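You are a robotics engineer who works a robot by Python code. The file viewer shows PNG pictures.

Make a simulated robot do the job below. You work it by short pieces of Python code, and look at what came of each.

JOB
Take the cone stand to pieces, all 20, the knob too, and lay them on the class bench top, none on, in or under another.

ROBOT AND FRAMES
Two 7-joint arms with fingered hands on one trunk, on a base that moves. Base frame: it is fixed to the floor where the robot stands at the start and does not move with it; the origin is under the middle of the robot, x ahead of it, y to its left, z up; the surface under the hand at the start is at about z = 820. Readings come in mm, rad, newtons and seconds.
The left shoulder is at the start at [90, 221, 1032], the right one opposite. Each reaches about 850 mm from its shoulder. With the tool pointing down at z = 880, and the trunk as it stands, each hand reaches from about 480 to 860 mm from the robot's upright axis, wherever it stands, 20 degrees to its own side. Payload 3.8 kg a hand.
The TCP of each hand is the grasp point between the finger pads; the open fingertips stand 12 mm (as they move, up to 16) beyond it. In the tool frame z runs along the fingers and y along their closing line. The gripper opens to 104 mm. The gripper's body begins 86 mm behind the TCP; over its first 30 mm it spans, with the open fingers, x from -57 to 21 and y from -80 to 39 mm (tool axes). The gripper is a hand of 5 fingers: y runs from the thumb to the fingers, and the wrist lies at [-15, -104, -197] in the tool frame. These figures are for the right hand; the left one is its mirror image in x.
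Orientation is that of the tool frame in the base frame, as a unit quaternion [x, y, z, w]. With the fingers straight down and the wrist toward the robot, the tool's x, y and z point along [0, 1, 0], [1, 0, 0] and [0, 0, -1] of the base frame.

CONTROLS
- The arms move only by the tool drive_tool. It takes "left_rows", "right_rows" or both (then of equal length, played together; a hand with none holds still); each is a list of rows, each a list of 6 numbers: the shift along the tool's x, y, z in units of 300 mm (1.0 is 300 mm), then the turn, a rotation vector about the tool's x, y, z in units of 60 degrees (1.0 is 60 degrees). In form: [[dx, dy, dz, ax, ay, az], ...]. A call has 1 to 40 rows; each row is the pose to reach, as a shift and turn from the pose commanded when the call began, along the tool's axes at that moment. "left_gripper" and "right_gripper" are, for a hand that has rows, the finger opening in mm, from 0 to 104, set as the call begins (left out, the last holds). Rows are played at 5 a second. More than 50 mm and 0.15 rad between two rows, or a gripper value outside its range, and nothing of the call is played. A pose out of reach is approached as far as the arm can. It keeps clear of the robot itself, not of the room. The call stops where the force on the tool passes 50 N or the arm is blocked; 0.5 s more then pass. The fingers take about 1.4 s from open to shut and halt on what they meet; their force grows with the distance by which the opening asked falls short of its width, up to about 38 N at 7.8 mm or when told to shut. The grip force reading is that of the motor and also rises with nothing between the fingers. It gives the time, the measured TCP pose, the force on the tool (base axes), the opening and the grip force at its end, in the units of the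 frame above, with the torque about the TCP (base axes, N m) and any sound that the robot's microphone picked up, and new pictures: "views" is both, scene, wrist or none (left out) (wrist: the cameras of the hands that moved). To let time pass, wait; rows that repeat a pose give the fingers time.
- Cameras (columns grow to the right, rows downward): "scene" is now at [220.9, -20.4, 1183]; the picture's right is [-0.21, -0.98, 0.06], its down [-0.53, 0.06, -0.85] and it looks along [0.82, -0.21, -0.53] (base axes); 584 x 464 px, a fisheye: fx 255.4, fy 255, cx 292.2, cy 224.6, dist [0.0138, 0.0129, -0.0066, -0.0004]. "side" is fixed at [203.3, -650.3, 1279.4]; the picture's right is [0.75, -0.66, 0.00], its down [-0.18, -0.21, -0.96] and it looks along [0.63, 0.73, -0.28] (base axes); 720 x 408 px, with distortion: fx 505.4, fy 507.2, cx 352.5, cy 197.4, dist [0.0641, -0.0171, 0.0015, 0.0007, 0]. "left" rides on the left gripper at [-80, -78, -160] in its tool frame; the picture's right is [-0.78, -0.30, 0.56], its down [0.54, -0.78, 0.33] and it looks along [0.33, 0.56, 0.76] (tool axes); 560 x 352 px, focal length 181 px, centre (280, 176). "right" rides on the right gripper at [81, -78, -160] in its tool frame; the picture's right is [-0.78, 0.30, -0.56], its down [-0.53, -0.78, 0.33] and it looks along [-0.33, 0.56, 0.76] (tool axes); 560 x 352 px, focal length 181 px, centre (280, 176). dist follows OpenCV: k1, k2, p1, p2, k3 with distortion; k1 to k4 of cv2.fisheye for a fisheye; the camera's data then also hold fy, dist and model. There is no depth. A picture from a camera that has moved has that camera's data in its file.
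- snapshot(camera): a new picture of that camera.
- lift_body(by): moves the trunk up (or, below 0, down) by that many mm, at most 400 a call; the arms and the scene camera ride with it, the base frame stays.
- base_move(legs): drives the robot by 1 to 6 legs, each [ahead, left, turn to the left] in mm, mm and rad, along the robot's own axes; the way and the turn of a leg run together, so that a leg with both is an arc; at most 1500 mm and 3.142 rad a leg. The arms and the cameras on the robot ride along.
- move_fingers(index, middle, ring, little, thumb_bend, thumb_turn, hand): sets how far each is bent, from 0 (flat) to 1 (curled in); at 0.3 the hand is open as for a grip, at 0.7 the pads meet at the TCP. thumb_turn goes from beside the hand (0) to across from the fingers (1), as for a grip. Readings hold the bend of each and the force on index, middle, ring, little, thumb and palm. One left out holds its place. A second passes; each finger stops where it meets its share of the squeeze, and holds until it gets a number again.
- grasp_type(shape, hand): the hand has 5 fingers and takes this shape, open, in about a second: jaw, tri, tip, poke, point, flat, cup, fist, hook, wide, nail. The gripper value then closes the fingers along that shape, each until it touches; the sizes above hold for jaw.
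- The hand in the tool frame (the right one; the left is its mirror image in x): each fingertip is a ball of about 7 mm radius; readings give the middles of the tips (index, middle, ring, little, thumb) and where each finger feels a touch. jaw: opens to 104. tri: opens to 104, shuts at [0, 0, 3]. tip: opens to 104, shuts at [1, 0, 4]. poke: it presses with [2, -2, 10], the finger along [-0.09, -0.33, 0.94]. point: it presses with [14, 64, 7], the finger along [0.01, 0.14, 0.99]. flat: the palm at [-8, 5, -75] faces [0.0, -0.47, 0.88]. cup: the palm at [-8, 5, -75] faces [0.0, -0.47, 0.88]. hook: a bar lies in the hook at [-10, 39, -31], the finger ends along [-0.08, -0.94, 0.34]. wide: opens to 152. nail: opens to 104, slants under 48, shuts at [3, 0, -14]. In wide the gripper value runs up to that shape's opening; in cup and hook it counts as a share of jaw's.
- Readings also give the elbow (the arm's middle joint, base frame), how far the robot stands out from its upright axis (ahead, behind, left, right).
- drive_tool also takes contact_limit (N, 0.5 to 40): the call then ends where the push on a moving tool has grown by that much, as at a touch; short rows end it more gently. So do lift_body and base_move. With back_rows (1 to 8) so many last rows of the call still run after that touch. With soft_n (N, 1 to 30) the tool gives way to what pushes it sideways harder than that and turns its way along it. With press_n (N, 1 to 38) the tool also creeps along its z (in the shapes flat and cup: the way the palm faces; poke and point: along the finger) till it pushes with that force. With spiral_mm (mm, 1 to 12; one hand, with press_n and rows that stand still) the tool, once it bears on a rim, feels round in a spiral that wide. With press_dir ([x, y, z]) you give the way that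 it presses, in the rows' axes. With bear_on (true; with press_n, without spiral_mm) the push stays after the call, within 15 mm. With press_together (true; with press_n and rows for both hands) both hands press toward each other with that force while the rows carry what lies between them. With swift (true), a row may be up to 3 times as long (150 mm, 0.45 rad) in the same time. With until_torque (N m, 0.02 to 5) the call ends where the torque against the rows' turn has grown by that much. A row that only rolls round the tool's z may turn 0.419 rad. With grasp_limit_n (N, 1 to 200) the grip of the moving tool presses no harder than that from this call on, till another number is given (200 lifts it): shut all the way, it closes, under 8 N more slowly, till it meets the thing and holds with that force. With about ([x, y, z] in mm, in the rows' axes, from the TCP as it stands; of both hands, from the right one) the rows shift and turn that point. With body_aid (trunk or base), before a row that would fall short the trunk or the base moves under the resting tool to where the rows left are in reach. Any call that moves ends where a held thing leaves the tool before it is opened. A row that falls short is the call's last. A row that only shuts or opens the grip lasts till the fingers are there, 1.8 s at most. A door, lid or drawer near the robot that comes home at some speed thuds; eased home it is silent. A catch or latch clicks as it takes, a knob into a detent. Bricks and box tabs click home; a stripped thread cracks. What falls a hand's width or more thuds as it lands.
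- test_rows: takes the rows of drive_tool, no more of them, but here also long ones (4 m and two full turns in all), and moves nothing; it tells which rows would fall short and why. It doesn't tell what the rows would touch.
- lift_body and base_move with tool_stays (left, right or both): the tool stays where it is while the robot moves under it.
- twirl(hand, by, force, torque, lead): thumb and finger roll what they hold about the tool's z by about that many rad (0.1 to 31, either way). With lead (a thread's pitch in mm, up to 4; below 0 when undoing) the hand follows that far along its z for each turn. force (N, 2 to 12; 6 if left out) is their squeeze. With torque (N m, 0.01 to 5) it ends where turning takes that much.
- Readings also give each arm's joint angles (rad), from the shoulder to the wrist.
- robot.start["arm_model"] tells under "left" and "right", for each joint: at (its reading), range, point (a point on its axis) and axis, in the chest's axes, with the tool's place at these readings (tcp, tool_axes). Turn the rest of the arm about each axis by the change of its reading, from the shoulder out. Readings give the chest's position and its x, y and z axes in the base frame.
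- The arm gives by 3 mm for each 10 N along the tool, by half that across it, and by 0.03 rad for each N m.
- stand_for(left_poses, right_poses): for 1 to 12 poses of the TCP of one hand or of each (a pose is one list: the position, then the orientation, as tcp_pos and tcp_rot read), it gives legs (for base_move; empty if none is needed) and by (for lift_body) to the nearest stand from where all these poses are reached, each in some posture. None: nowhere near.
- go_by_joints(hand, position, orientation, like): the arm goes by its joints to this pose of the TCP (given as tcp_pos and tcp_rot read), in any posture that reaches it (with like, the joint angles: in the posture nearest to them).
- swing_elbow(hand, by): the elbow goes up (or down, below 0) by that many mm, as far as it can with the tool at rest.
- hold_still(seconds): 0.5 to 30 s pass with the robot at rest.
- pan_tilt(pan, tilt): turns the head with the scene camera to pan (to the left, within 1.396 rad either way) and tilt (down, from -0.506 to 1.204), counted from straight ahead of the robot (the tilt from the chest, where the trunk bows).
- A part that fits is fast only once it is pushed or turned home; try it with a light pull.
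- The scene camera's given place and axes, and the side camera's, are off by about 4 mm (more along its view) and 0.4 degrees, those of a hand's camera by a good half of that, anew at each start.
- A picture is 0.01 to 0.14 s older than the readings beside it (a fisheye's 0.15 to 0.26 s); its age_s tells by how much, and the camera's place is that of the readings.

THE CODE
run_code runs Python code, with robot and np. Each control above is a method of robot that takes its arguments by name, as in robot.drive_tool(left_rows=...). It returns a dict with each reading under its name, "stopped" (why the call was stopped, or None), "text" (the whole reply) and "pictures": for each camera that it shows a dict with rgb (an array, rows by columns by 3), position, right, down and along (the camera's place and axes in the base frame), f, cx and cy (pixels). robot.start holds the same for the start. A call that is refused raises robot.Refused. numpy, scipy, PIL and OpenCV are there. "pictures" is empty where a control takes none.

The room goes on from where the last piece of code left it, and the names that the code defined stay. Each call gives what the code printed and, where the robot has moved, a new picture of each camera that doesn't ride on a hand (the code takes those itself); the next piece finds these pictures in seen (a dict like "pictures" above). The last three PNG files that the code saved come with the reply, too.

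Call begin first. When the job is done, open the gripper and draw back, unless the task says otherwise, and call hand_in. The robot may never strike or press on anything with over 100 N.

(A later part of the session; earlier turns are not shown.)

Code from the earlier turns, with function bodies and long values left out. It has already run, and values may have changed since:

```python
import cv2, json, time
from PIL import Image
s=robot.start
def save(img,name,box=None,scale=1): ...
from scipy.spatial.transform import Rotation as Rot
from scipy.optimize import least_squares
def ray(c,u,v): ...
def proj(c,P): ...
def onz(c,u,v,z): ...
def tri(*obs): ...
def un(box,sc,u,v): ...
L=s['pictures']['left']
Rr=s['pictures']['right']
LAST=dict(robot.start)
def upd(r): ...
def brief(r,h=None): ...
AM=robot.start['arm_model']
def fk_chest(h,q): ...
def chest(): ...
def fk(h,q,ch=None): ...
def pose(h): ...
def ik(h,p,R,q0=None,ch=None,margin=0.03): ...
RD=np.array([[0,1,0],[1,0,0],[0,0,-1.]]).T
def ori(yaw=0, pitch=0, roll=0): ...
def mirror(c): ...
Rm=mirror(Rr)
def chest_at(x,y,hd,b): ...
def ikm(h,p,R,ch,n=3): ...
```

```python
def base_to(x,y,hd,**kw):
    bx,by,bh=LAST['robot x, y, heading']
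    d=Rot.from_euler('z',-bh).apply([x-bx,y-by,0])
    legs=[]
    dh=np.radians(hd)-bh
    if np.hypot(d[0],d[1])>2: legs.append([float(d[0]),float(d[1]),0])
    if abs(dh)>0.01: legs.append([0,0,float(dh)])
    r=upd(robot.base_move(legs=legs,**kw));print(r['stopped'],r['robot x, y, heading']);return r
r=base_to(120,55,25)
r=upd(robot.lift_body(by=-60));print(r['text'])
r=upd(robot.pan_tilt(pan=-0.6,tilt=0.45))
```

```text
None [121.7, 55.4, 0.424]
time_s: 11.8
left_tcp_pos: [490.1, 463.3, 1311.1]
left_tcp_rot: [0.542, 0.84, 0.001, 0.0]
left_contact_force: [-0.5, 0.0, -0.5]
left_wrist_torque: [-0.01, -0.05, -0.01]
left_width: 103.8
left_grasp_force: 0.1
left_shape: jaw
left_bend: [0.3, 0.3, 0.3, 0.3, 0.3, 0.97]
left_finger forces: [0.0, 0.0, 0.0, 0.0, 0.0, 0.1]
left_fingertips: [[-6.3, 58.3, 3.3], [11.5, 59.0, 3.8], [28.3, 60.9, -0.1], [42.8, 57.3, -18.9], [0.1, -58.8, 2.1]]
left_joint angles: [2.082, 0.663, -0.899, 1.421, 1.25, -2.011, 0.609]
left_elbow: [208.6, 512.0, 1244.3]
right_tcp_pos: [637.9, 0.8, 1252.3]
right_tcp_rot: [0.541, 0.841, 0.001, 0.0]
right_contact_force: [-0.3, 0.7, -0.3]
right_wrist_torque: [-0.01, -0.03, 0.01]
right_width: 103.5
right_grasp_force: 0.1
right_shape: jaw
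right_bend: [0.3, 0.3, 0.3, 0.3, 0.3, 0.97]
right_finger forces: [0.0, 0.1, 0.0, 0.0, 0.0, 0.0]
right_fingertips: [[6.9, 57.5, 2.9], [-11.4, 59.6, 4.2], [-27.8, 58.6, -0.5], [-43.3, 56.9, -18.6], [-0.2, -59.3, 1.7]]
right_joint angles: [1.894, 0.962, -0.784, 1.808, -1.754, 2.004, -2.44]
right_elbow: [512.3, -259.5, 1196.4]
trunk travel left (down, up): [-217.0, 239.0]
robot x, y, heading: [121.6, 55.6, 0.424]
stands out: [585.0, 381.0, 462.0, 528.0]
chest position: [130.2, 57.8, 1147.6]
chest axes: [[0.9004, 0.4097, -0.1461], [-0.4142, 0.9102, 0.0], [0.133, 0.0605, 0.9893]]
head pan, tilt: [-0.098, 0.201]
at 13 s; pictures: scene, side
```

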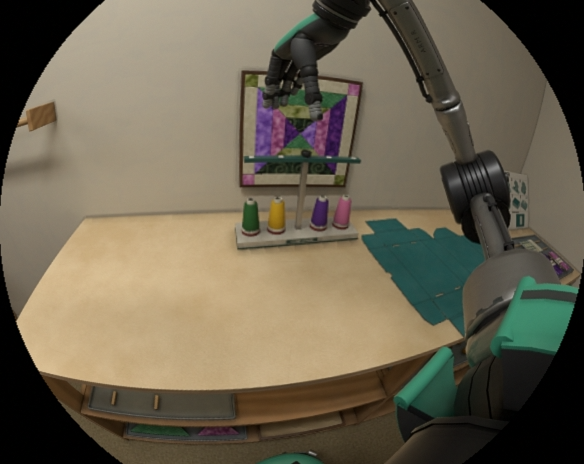

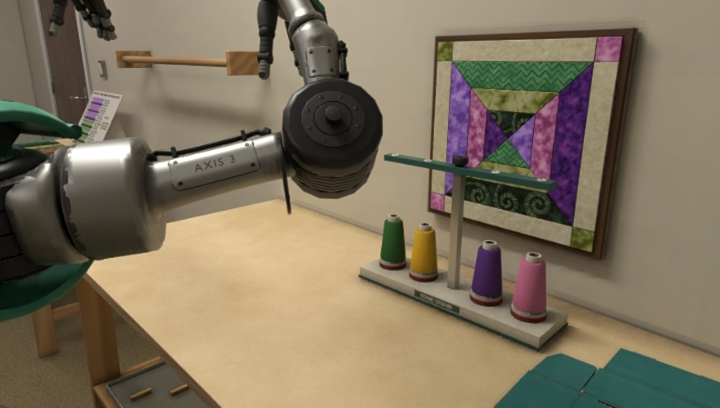

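```python
def mkrows(h,wps,step=30,astep=0.1):
    p0,R0=pose(h);rows=[];pa,Ra=p0,R0
    for wp in wps:
        pb=np.array(wp[0],float);Rb=Ra if wp[1] is None else wp[1]
        st=wp[2] if len(wp)>2 else step
        rv=Rot.from_matrix(Ra.T@Rb).as_rotvec()
        n=max(1,int(np.ceil(np.linalg.norm(pb-pa)/st)),int(np.ceil(np.linalg.norm(rv)/astep)))
        for i in range(1,n+1):
            f=i/n;p=pa+(pb-pa)*f;R=Ra@Rot.from_rotvec(rv*f).as_matrix()
            rows.append(list(R0.T@(p-p0)/300)+list(Rot.from_matrix(R0.T@R).as_rotvec()/(np.pi/3)))
        pa,Ra=pb,Rb
    return [[float(x) for x in r_] for r_ in rows]
def drive(h,rows,grip=None,quiet=False,**kw):
    a={h+'_rows':rows}
    if grip is not None: a[h+'_gripper']=grip
    r=upd(robot.drive_tool(**a,**kw))
    if not quiet or r['stopped']: brief(r,h)
    return r
def test(h,wps,**k):
    rows=mkrows(h,wps,**k)
    if len(rows)>40: rows=[rows[int(round(i))] for i in np.linspace(0,len(rows)-1,40)]
    t=robot.test_rows(**{h+'_rows':rows});return t
def go(h,p,R=None,step=30,astep=0.1,grip=None,**kw):
    rows=mkrows(h,[(p,R)],step,astep)
    while len(rows)>40:
        r=drive(h,rows[:40],grip,quiet=True,**{k:v for k,v in kw.items() if k!='views'})
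        if r['stopped']: return r
        rows=mkrows(h,[(p,R)],step,astep)
    return drive(h,rows,grip,**kw)
def rel(h,d,step=10,**kw): return go(h,pose(h)[0]+np.array(d,float),None,step=step,**kw)
def grip(h,w,n=1,**kw): return drive(h,[[0]*6]*n,w,**kw)
def snap(c):
    r=robot.snapshot(camera=c);return r['pictures'][c]
print(test('right',[([880,-102,1200],ori(0))])['text'])
```

```text
every row is in reach
right fingertips at the last pose, as now bent (base frame): [[937.0, -95.0, 1198.0], [938.0, -112.0, 1197.0], [938.0, -129.0, 1201.0], [936.0, -144.0, 1220.0], [820.0, -102.0, 1199.0]]
at 13 s; pictures: scene, side
```

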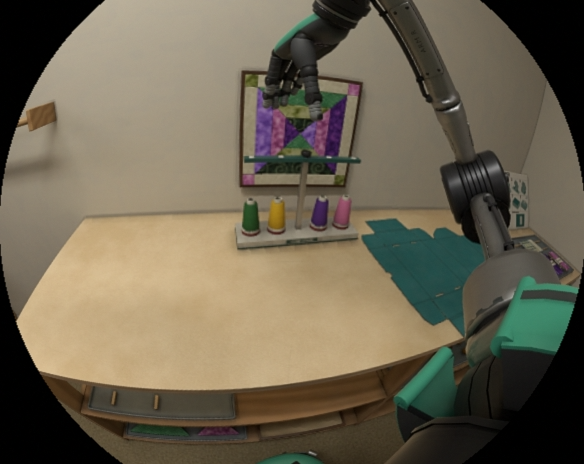

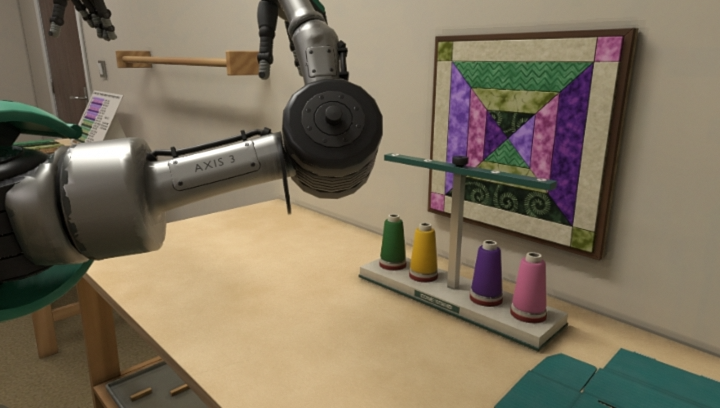

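```python
r=upd(robot.grasp_type(shape='tip',hand='right'));print(r['right_fingertips'])
r=go('right',[880,-102,1200],ori(0))
c1=snap('right')
r=go('right',[900,-102,1140],ori(0),step=20)
c2=snap('right')
save(c1,'a.png',None,2);save(c2,'b.png',None,2)
print(LAST['right_fingertips'],LAST['right_joint angles'])
```

```text
[[1.9, 58.6, 2.7], [-9.3, -2.6, -46.0], [-25.3, -6.9, -52.9], [-36.6, -10.2, -56.5], [-0.2, -59.3, 1.7]]
t=17.0 stop=None
  right: p=[879.9, -99.4, 1202.2] q=[0.706, 0.708, -0.001, -0.001] F=[0.3, 0.5, -0.4] T=[-0.01, -0.01, 0.02] w=103.8 g=0.1 ff=[0.0, 0.0, 0.0, 0.0, 0.0, 0.0]
  right joints allow a turn about the tool's z of: [1.047, -0.175]
t=18.4 stop=None
  right: p=[898.8, -101.9, 1139.8] q=[0.706, 0.708, -0.001, -0.001] F=[0.9, 0.1, -0.1] T=[-0.02, 0.03, -0.02] w=103.8 g=0.0 ff=[0.0, 0.1, 0.1, 0.0, 0.0, 0.0]
  right joints allow a turn about the tool's z of: [1.047, -0.175]
[[1.5, 58.0, 2.2], [-8.5, -2.9, -46.9], [-24.4, -7.0, -54.9], [-36.1, -7.6, -61.6], [0.8, -60.2, 2.6]] [1.857, 0.89, -1.152, 1.011, -2.087, 1.489, -2.698]
at 18 s; pictures: scene, side, a.png, b.png
```

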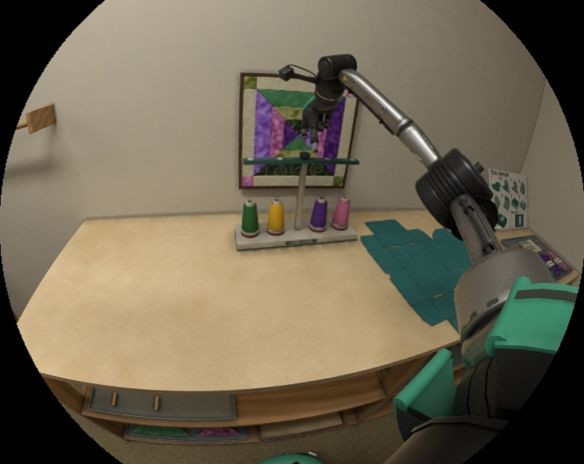

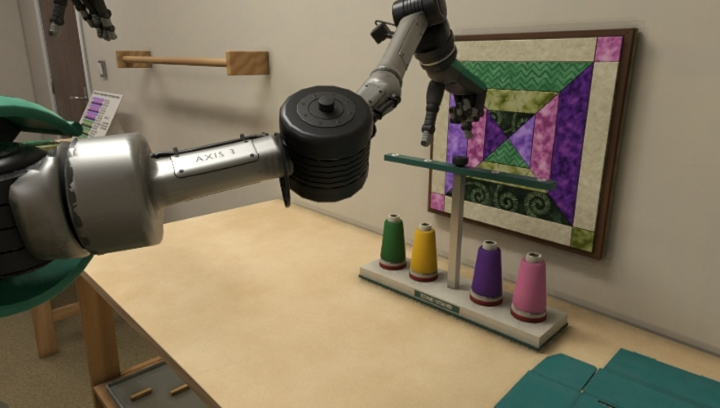

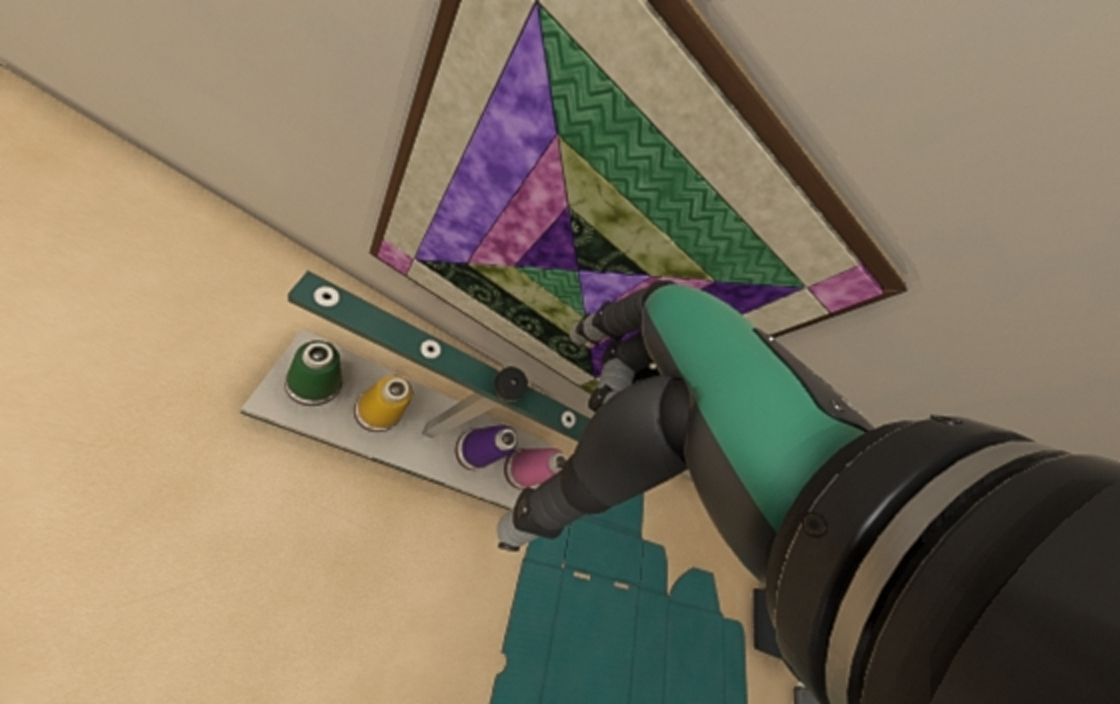

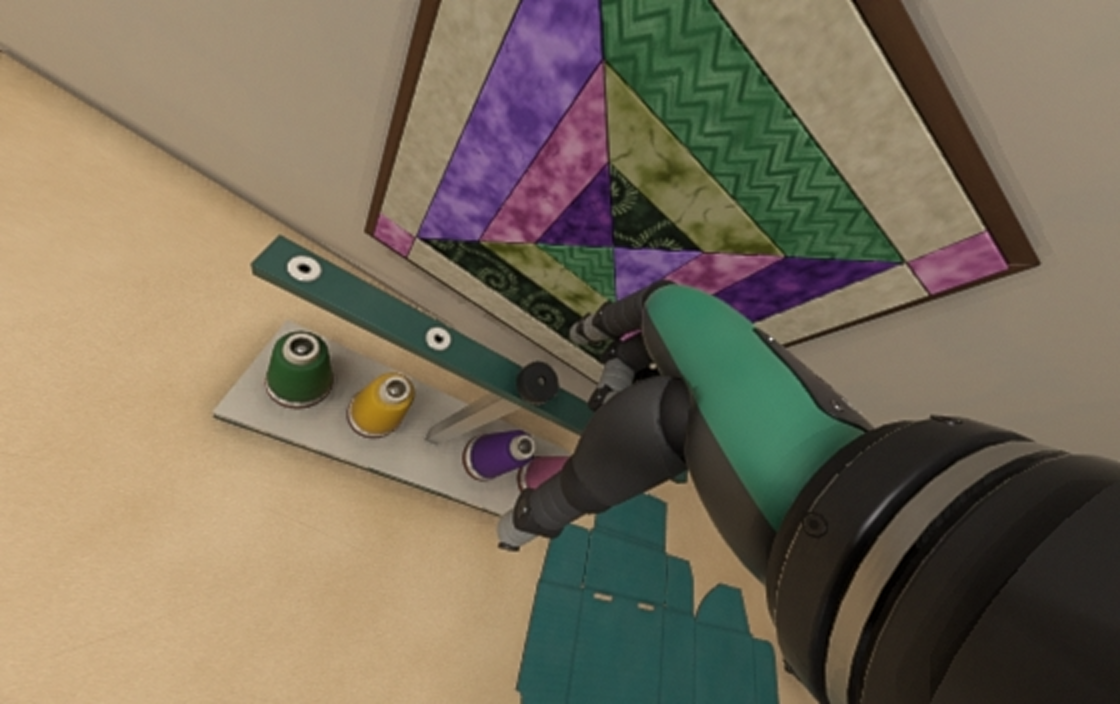

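```python
def zoom(c,name,center,half=30,scale=None,marks=None,grid=True,gain=1.0):
    # center: pixel (u,v) or 3D point; draws pixel ticks
    if len(center)==3: center=proj(c,center)[0]
    hx,hy=(half,half) if np.isscalar(half) else half
    H,W=c['rgb'].shape[:2]
    x0=int(max(0,min(W-2*hx,round(center[0])-hx)));y0=int(max(0,min(H-2*hy,round(center[1])-hy)))
    scale=scale or max(1,int(900/(2*max(hx,hy))))
    im=np.clip(np.asarray(c['rgb'])[y0:y0+2*hy,x0:x0+2*hx].astype(float)*gain,0,255).astype(np.uint8)
    im=cv2.resize(im,None,fx=scale,fy=scale,interpolation=cv2.INTER_CUBIC)
    if grid:
        st=10 if scale>=5 else 20
        for u in range((x0//st+1)*st,x0+2*hx,st):
            X=int((u-x0+.5)*scale);cv2.line(im,(X,0),(X,10),(255,255,0),1);cv2.putText(im,str(u),(X-14,24),0,0.45,(255,255,0),1)
        for v in range((y0//st+1)*st,y0+2*hy,st):
            Y=int((v-y0+.5)*scale);cv2.line(im,(0,Y),(10,Y),(255,255,0),1);cv2.putText(im,str(v),(12,Y+4),0,0.45,(255,255,0),1)
    if marks is not None:
        for u,v in proj(c,marks):
            cv2.circle(im,(int((u-x0+.5)*scale),int((v-y0+.5)*scale)),2,(0,255,255),-1)
    if name: Image.fromarray(im).save(name);print(name,'origin',(x0,y0),'scale',scale)
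    return im
def circ(p,r,n=24,z=None):
    t=np.linspace(0,2*np.pi,n,endpoint=False);return np.array(p,float)+np.stack([r*np.cos(t),r*np.sin(t),0*t],1)
sd=snap('side')
zoom(c2,'a.png',(268,191),30,gain=1.8);zoom(c1,'b.png',(256,191),30,gain=1.8);zoom(sd,'c.png',(460,163),30,gain=1.8)
```

```text
a.png origin (238, 161) scale 15
b.png origin (226, 161) scale 15
c.png origin (430, 133) scale 15
at 18 s; pictures: a.png, b.png, c.png
```

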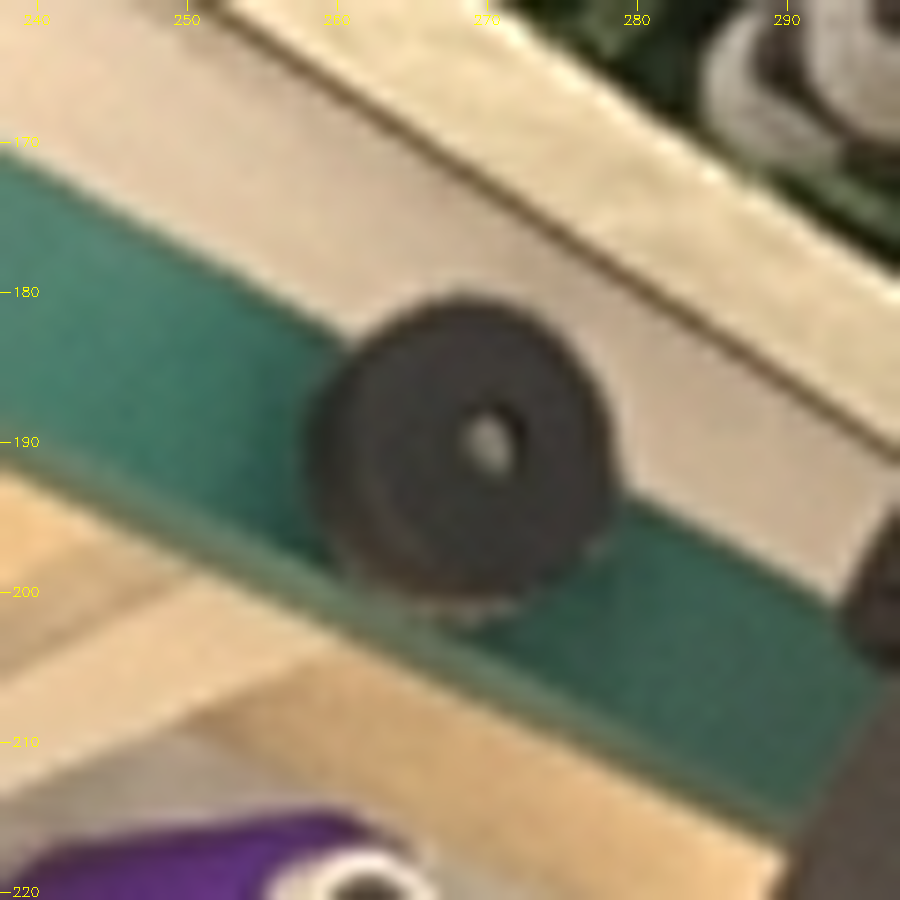

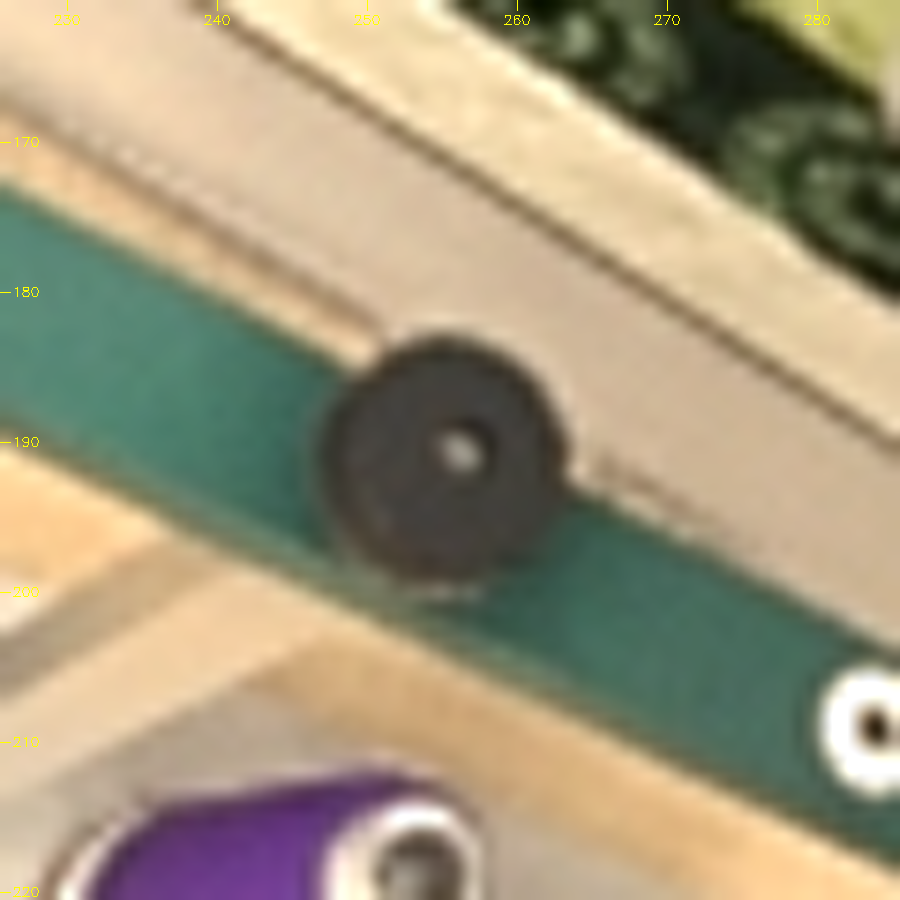

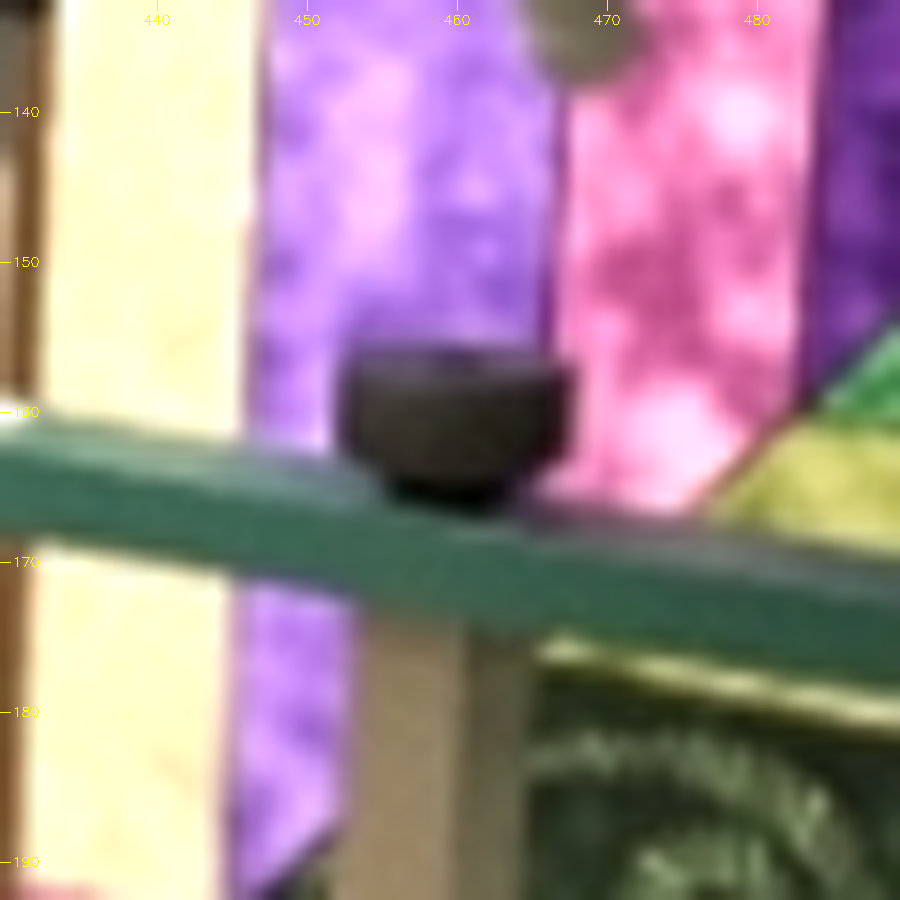

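```python
print(tri((c2,270.2,189.9),(c1,256.2,190.5),(sd,460.2,156.6)))
print(tri((c2,270.2,189.9),(c1,256.2,190.5)))
print(tri((c2,270.2,189.9),(Rr,272,15.5),(c1,256.2,190.5)))
def blob(c,uv,half=6,dark=False,thr=None):
    u,v=int(round(uv[0])),int(round(uv[1]));g=np.asarray(c['rgb'])[v-half:v+half+1,u-half:u+half+1].astype(float).min(2)
    t=thr or (g.max()+g.min())/2
    m=(g>t).astype(np.uint8)
    from scipy.ndimage import binary_fill_holes,label
    m=binary_fill_holes(m);lab,n=label(m);k=lab[half,half]
    ys,xs=np.nonzero(lab==k);return xs.mean()+u-half,ys.mean()+v-half
e1=[blob(c1,(163,147.5),9),blob(c2,(151.5,133.5),12)];e2=[blob(c1,(215,174),8),blob(c2,(219,169),9)]
print(e1,e2)
print(tri((c1,*e1[0]),(c2,*e1[1]),(sd,*un((340,130),4,221,99))),tri((c1,*e2[0]),(c2,*e2[1]),(sd,*un((340,130),4,350,121))))
print(onz(c1,*blob(c1,(284,209),7),1084.5))
# quilt front plane
print('quilt',tri((c1,410/2,273/2),(c2,410/2,256/2),(sd,445,212)))
print('quilt TR', tri((c1,905/2,290/2),(c2,1040/2,264/2),(sd,634,28)))
zoom(c2,'a.png',(150,185),35);zoom(c2,'b.png',(195,200),35)
```

```text
(array([ 937.63, -102.8 , 1099.47]), [1.5, 1.8, 1.8])
(array([ 935.22, -101.43, 1105.27]), [1.4, 1.4])
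(array([ 939.42, -103.62, 1096.83]), [1.9, 1.7, 1.4])
[(np.float64(162.89523809523808), np.float64(147.67619047619047)), (np.float64(151.64705882352942), np.float64(133.8235294117647))] [(np.float64(214.68), np.float64(174.14666666666668)), (np.float64(218.6283185840708), np.float64(168.93805309734512))]
(array([ 925.4 ,   46.4 , 1082.32]), [2.0, 1.4, 2.6]) (array([ 931.31,  -33.13, 1083.46]), [2.0, 1.7, 2.8])
[ 944.73 -172.39 1084.5 ]
quilt (array([1076.16,   30.29,  934.97]), [3.6, 1.5, 4.2])
quilt TR (array([1081.32, -302.23, 1310.63]), [1.1, 1.2, 0.5])
a.png origin (115, 150) scale 12
b.png origin (160, 165) scale 12
at 18 s; pictures: a.png, b.png
```

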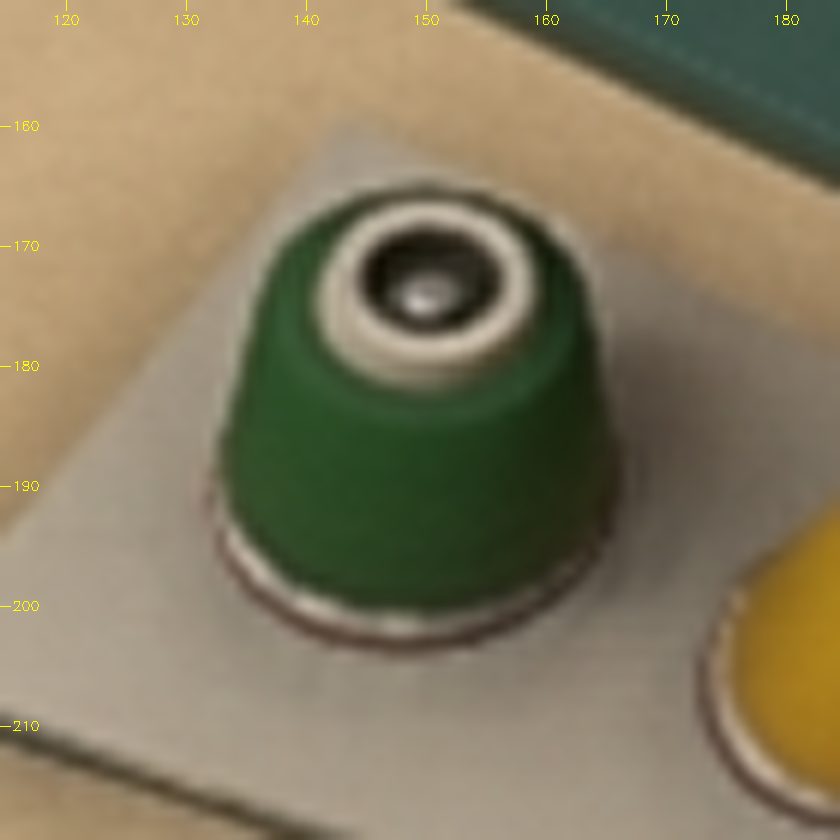

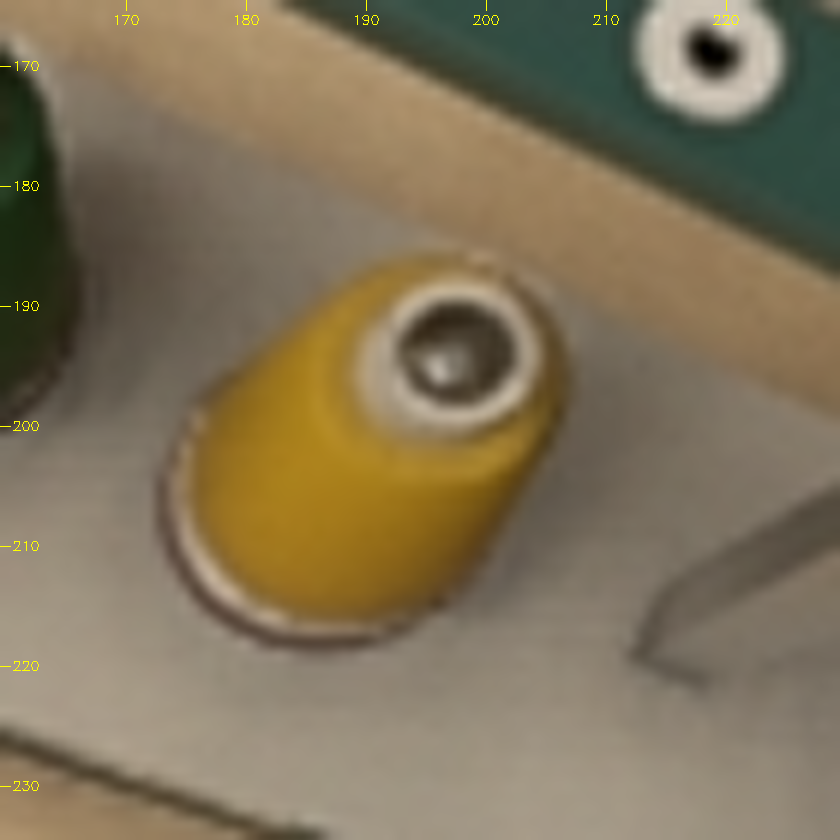

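```python
K=np.array([937.5,-102.5,1099.5])
print(test('right',[([937.5,-103.5,1125],ori(-10)),([937.5,-103.5,1097],ori(-10))])['text'])
r=go('right',[937.5,-103.5,1122],ori(-10),step=10,grip=50)
r=upd(robot.hold_still(seconds=0.6));brief(r,'right')
def tips(h):
    p,R=pose(h);return np.array(LAST[h+'_fingertips'])@R.T+p
print(tips('right'))
c3=snap('right');sd=snap('side')
mk=np.vstack([tips('right')[[0,4]],circ(K,13)])
zoom(c3,'a.png',K,50,marks=mk,gain=1.5);zoom(sd,'b.png',K,40,marks=mk,gain=1.5)
```

```text
every row is in reach
right fingertips at the last pose, as now bent (base frame): [[996.0, -115.0, 1095.0], [934.0, -114.0, 1144.0], [927.0, -129.0, 1152.0], [924.0, -139.0, 1159.0], [879.0, -95.0, 1094.0]]
t=20.0 stop=None
  right: p=[938.7, -106.0, 1122.7] q=[0.767, 0.642, 0.002, 0.003] F=[-0.6, 1.0, -0.5] T=[-0.02, 0.0, -0.01] w=41.8 g=0.0 ff=[0.1, 0.1, 0.0, 0.1, 0.0, 0.0]
  right joints allow a turn about the tool's z of: [0.524, -0.349]
t=20.7 stop=None
  right: p=[938.8, -105.9, 1122.5] q=[0.767, 0.642, 0.002, 0.003] F=[0.0, 0.8, -0.1] T=[-0.01, 0.01, 0.03] w=48.3 g=0.0 ff=[0.1, 0.0, 0.1, 0.0, 0.1, 0.0]
  left_mean force: [0.13, -0.09, 0.08]
  right_mean force: [0.07, -0.01, 0.15]
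[[ 970.25 -111.43 1118.53]
 [ 933.4  -113.74 1169.08]
 [ 926.06 -128.87 1178.16]
 [ 924.29 -140.23 1184.07]
 [ 906.54 -100.13 1119.07]]
a.png origin (214, 162) scale 9
b.png origin (421, 116) scale 11
at 21 s; pictures: scene, side, a.png, b.png
```

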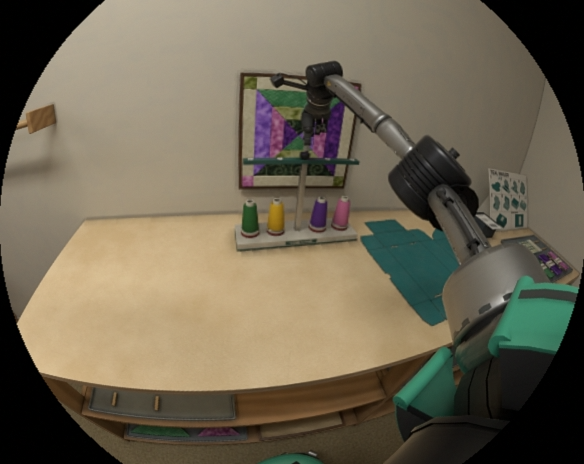

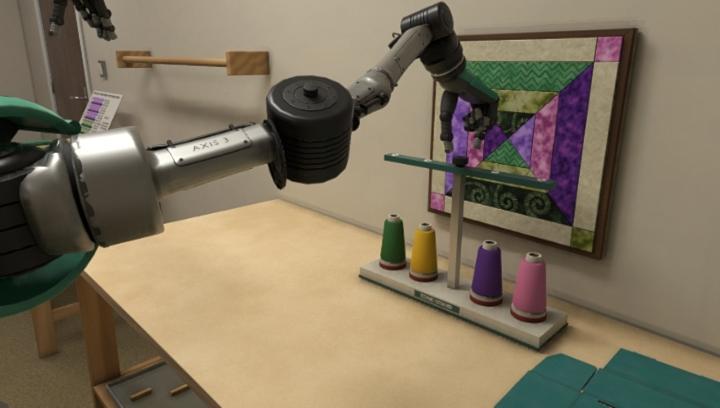

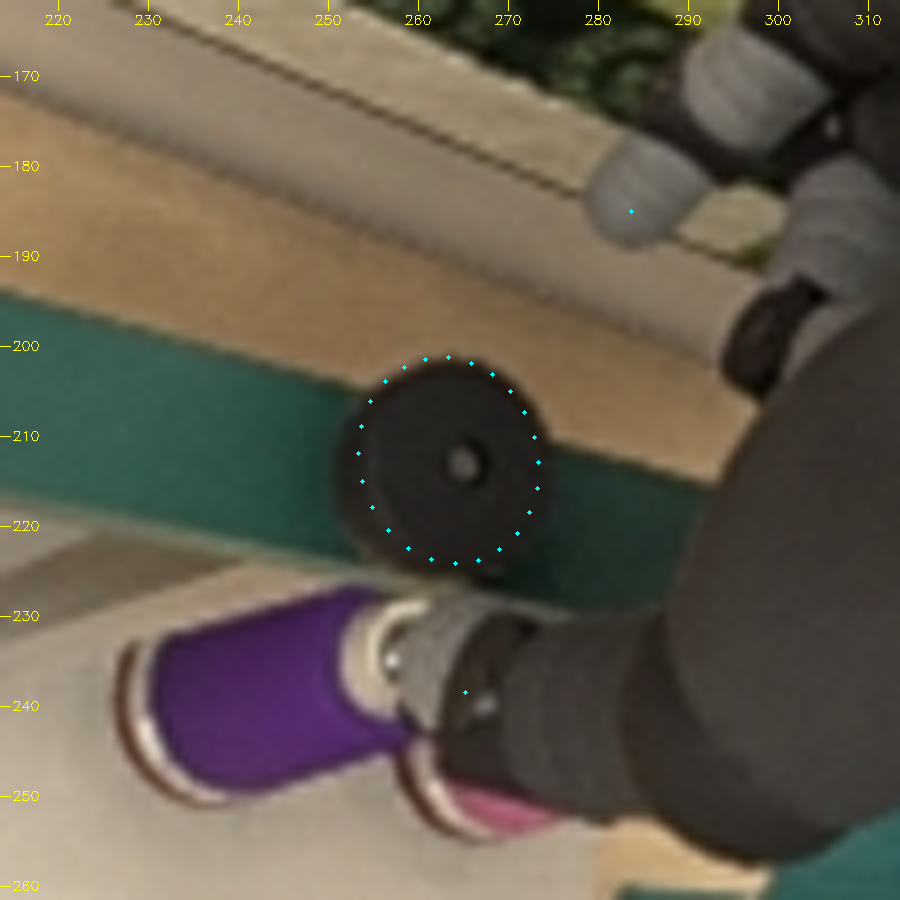

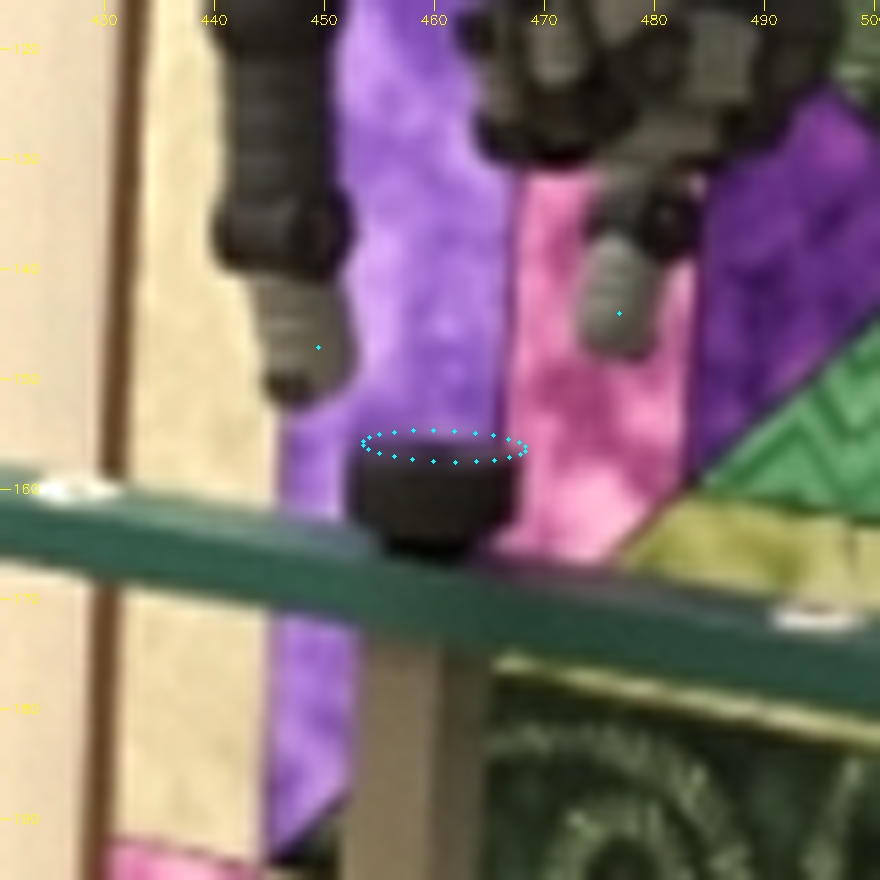

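```python
print(onz(c3,264.6,214.3,1099),onz(c3,265,212.8,1099))
print(tri((c3,264.6,214.3),(sd,460.8,156.5)))
def settle(h,p,R=None,tol=0.8,n=3):
    for i in range(n):
        if np.linalg.norm(pose(h)[0]-p)<tol: break
        go(h,p,R,step=3,quiet=True)
    return pose(h)[0]
print(settle('right',np.array([936.8,-103.3,1110]),ori(-10)))
r=go('right',[936.8,-103.3,1097.5],ori(-10),step=4,contact_limit=4)
print(tips('right')[[0,4]])
c4=snap('right');sd=snap('side')
mk=np.vstack([tips('right')[[0,4]],circ(K,13)])
zoom(c4,'a.png',K,50,marks=mk,gain=1.5);zoom(sd,'b.png',K,40,marks=mk,gain=1.5)
```

```text
[ 935.93 -104.35 1099.  ] [ 937.76 -104.47 1099.  ]
(array([ 935.64, -103.99, 1099.26]), [0.3, 0.3])
[ 937.5 -102.3 1110.2]
t=24.3 stop=None
  right: p=[936.4, -104.0, 1096.2] q=[0.764, 0.645, 0.0, -0.001] F=[-0.4, 0.4, -0.2] T=[0.01, 0.01, 0.0] w=48.3 g=0.1 ff=[0.0, 0.0, 0.0, 0.0, 0.0, 0.1]
  right joints allow a turn about the tool's z of: [0.524, -0.349]
[[ 967.86 -109.25 1091.95]
 [ 904.06  -98.49 1093.05]]
a.png origin (227, 159) scale 9
b.png origin (421, 116) scale 11
at 24 s; pictures: scene, side, a.png, b.png
```

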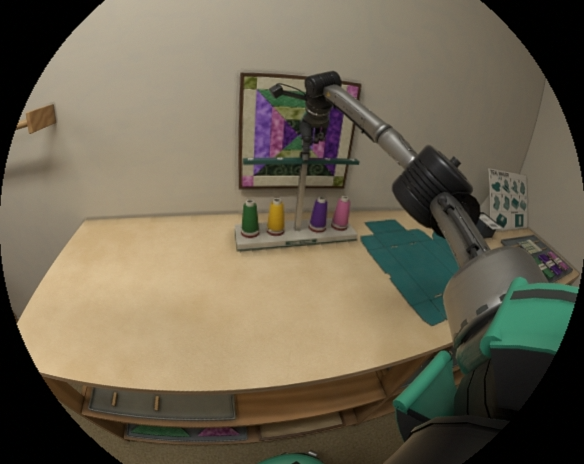

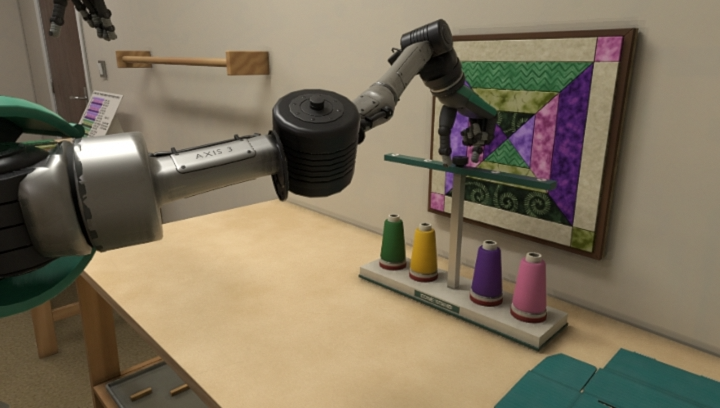

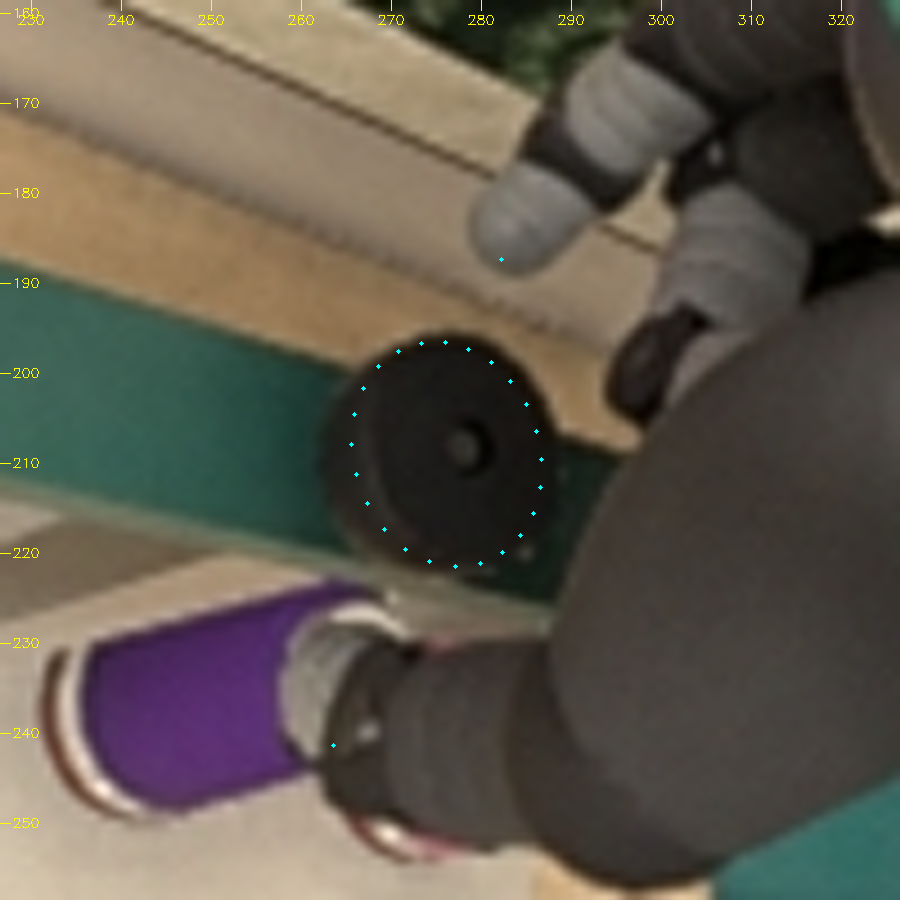

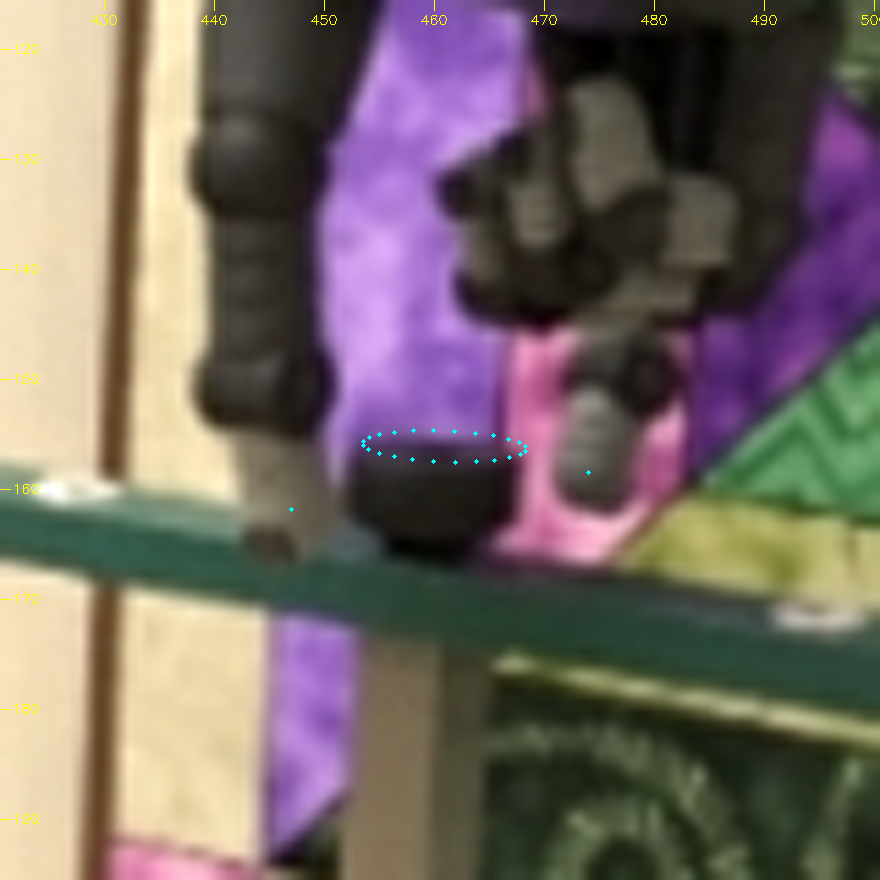

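```python
def camrel(c,p,R):
    return R.T@(c['position']-p),Rot.from_matrix(R.T@np.array([c['right'],c['down'],c['along']]).T).as_rotvec()*100
print(camrel(c4,*pose('right')))
print(camrel(c3,np.array([938.8, -105.9, 1122.5]),Rot.from_quat([0.767, 0.642, 0.002, 0.003]).as_matrix()))
print(camrel(c2,np.array([898.8, -101.9, 1139.8]),Rot.from_quat([0.706, 0.708, -0.001, -0.001]).as_matrix()))
print(camrel(c1,np.array([879.9, -99.4, 1202.2]),Rot.from_quat([0.706, 0.708, -0.001, -0.001]).as_matrix()))
print(camrel(Rr,np.array(s['right_tcp_pos']),Rot.from_quat(s['right_tcp_rot']).as_matrix()))
print(robot.snapshot(camera='right')['text'])
print(fk('right',LAST['right_joint angles'])[0],pose('right')[0])
r=grip('right',0,n=3,grasp_limit_n=5)
print(r['right_fingertips']);print(r['text'])
```

```text
(array([  79.95,  -76.5 , -160.28]), array([-67.28,  67.15, 250.6 ]))
(array([  79.88,  -79.2 , -159.03]), array([-67.19,  67.13, 250.75]))
(array([  78.82,  -78.43, -158.88]), array([-67.46,  67.08, 250.56]))
(array([  80.12,  -79.02, -158.58]), array([-67.5 ,  67.52, 250.48]))
(array([  80.07,  -77.07, -159.82]), array([-67.11,  67.24, 250.58]))
taken
[ 936.18 -103.7  1097.99] [ 936.4 -104.  1096.2]
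t=26.9 stop=None
  right: p=[936.5, -103.8, 1095.9] q=[0.764, 0.645, 0.0, -0.001] F=[-0.4, -0.4, 0.3] T=[0.01, -0.01, 0.02] w=22.6 g=5.1 ff=[5.4, 0.0, 0.1, 0.0, 5.3, 0.0]
  left_mean force: [0.15, 0.09, -0.06]
  right_mean force: [-0.02, 0.07, -0.05]
  right_touch: [[-0.1, 11.5, 4.1], None, None, None, [0.4, -16.8, 2.9]]
  right joints allow a turn about the tool's z of: [0.524, -0.349]
[[-0.2, 15.9, 4.0], [-10.0, -3.3, -55.3], [-25.3, -7.1, -62.6], [-36.1, -6.9, -68.9], [0.2, -23.2, 2.8]]
time_s: 26.9
left_tcp_pos: [492.3, 462.9, 1310.9]
left_tcp_rot: [0.542, 0.84, 0.0, -0.001]
left_contact_force: [-0.2, -0.4, 0.2]
left_mean force: [0.15, 0.09, -0.06]
left_wrist_torque: [-0.03, -0.02, 0.01]
left_width: 103.8
left_grasp_force: 0.0
left_shape: jaw
left_bend: [0.3, 0.3, 0.3, 0.3, 0.3, 0.97]
left_finger forces: [0.1, 0.0, 0.0, 0.0, 0.0, 0.0]
left_fingertips: [[-6.3, 58.3, 3.3], [11.5, 59.0, 3.8], [28.3, 60.9, -0.1], [42.8, 57.3, -18.9], [0.1, -58.8, 2.1]]
left_joint angles: [2.072, 0.672, -0.908, 1.433, 1.257, -2.0, 0.616]
left_elbow: [204.8, 513.2, 1248.8]
right_tcp_pos: [936.5, -103.8, 1095.9]
right_tcp_rot: [0.764, 0.645, 0.0, -0.001]
right_contact_force: [-0.4, -0.4, 0.3]
right_mean force: [-0.02, 0.07, -0.05]
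right_wrist_torque: [0.01, -0.01, 0.02]
right_width: 22.6
right_grasp_force: 5.1
right_shape: tip
right_bend: [0.63, 0.99, 1.0, 1.0, 0.59, 1.0]
right_finger forces: [5.4, 0.0, 0.1, 0.0, 5.3, 0.0]
right_fingertips: [[-0.2, 15.9, 4.0], [-10.0, -3.3, -55.3], [-25.3, -7.1, -62.6], [-36.1, -6.9, -68.9], [0.2, -23.2, 2.8]]
right_touch: [[-0.1, 11.5, 4.1], -, -, -, [0.4, -16.8, 2.9]]
right_joint angles: [1.829, 0.768, -1.204, 0.794, -2.178, 1.395, -2.592]
right_elbow: [538.5, -198.8, 1184.5]
right joints allow a turn about the tool's z of: [0.524, -0.349]
trunk travel left (down, up): [-224.0, 233.0]
robot x, y, heading: [121.6, 55.6, 0.424]
stands out: [723.0, 381.0, 464.0, 546.0]
chest position: [128.7, 58.1, 1151.5]
chest axes: [[0.9009, 0.41, -0.1426], [-0.4142, 0.9102, 0.0001], [0.1299, 0.059, 0.9898]]
head pan, tilt: [-0.6, 0.449]
at 27 s; pictures: scene, side
```

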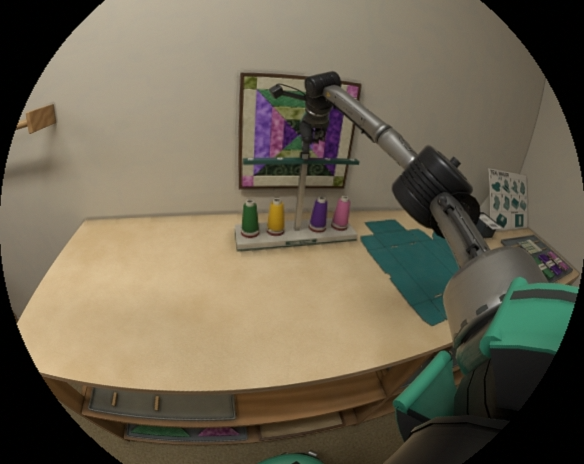

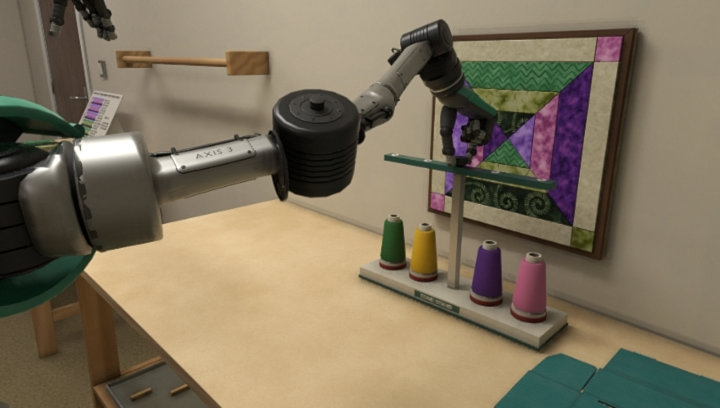

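```python
def trow(h,d=(0,0,0),a=(0,0,0),n=1,**kw):
    d=np.array(d,float);a=np.array(a,float)
    rows=[[float(x) for x in np.r_[d*(i/n)/300,a*(i/n)/(np.pi/3)]] for i in range(1,n+1)]
    return drive(h,rows,**kw)
r=grip('right',36,n=2,quiet=True)
r=trow('right',(0,-2.4,-0.5),n=2)
sdA=snap('side')
r=upd(robot.twirl(hand='right',by=-6.28,force=8,lead=-1.0));brief(r,'right')
sd=snap('side');c5=snap('right')
a=zoom(sdA,None,K,25,gain=1.6,scale=12);b=zoom(sd,None,K,25,gain=1.6,scale=12)
Image.fromarray(np.hstack([a,b])).save('a.png');zoom(c5,'b.png',K,40,gain=1.8)
```

```text
t=29.0 stop=None
  right: p=[934.7, -104.0, 1096.5] q=[0.764, 0.645, 0.0, -0.001] F=[-0.6, -0.4, 1.6] T=[0.05, 0.02, -0.02] w=34.1 g=0.0 ff=[0.0, 0.0, 0.1, 0.0, 0.0, 0.0]
  right joints allow a turn about the tool's z of: [0.698, -0.349]
t=32.2 stop=the arm has no room for the strokes
  right: p=[935.1, -103.8, 1096.0] q=[0.763, 0.646, 0.0, -0.001] F=[0.3, -0.2, 0.7] T=[0.0, 0.01, 0.0] w=23.6 g=7.9 ff=[7.6, 0.0, 0.0, 0.1, 6.9, 0.1]
  left_mean force: [0.07, 0.1, 0.09]
  right_mean force: [0.67, -0.11, 0.12]
  right_touch: [[0.4, 12.1, 3.5], None, None, None, [0.1, -14.9, 3.4]]
  fingers rolled: 0.0
  strokes: 0
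b.png origin (238, 166) scale 11
at 32 s; pictures: scene, side, a.png, b.png
```

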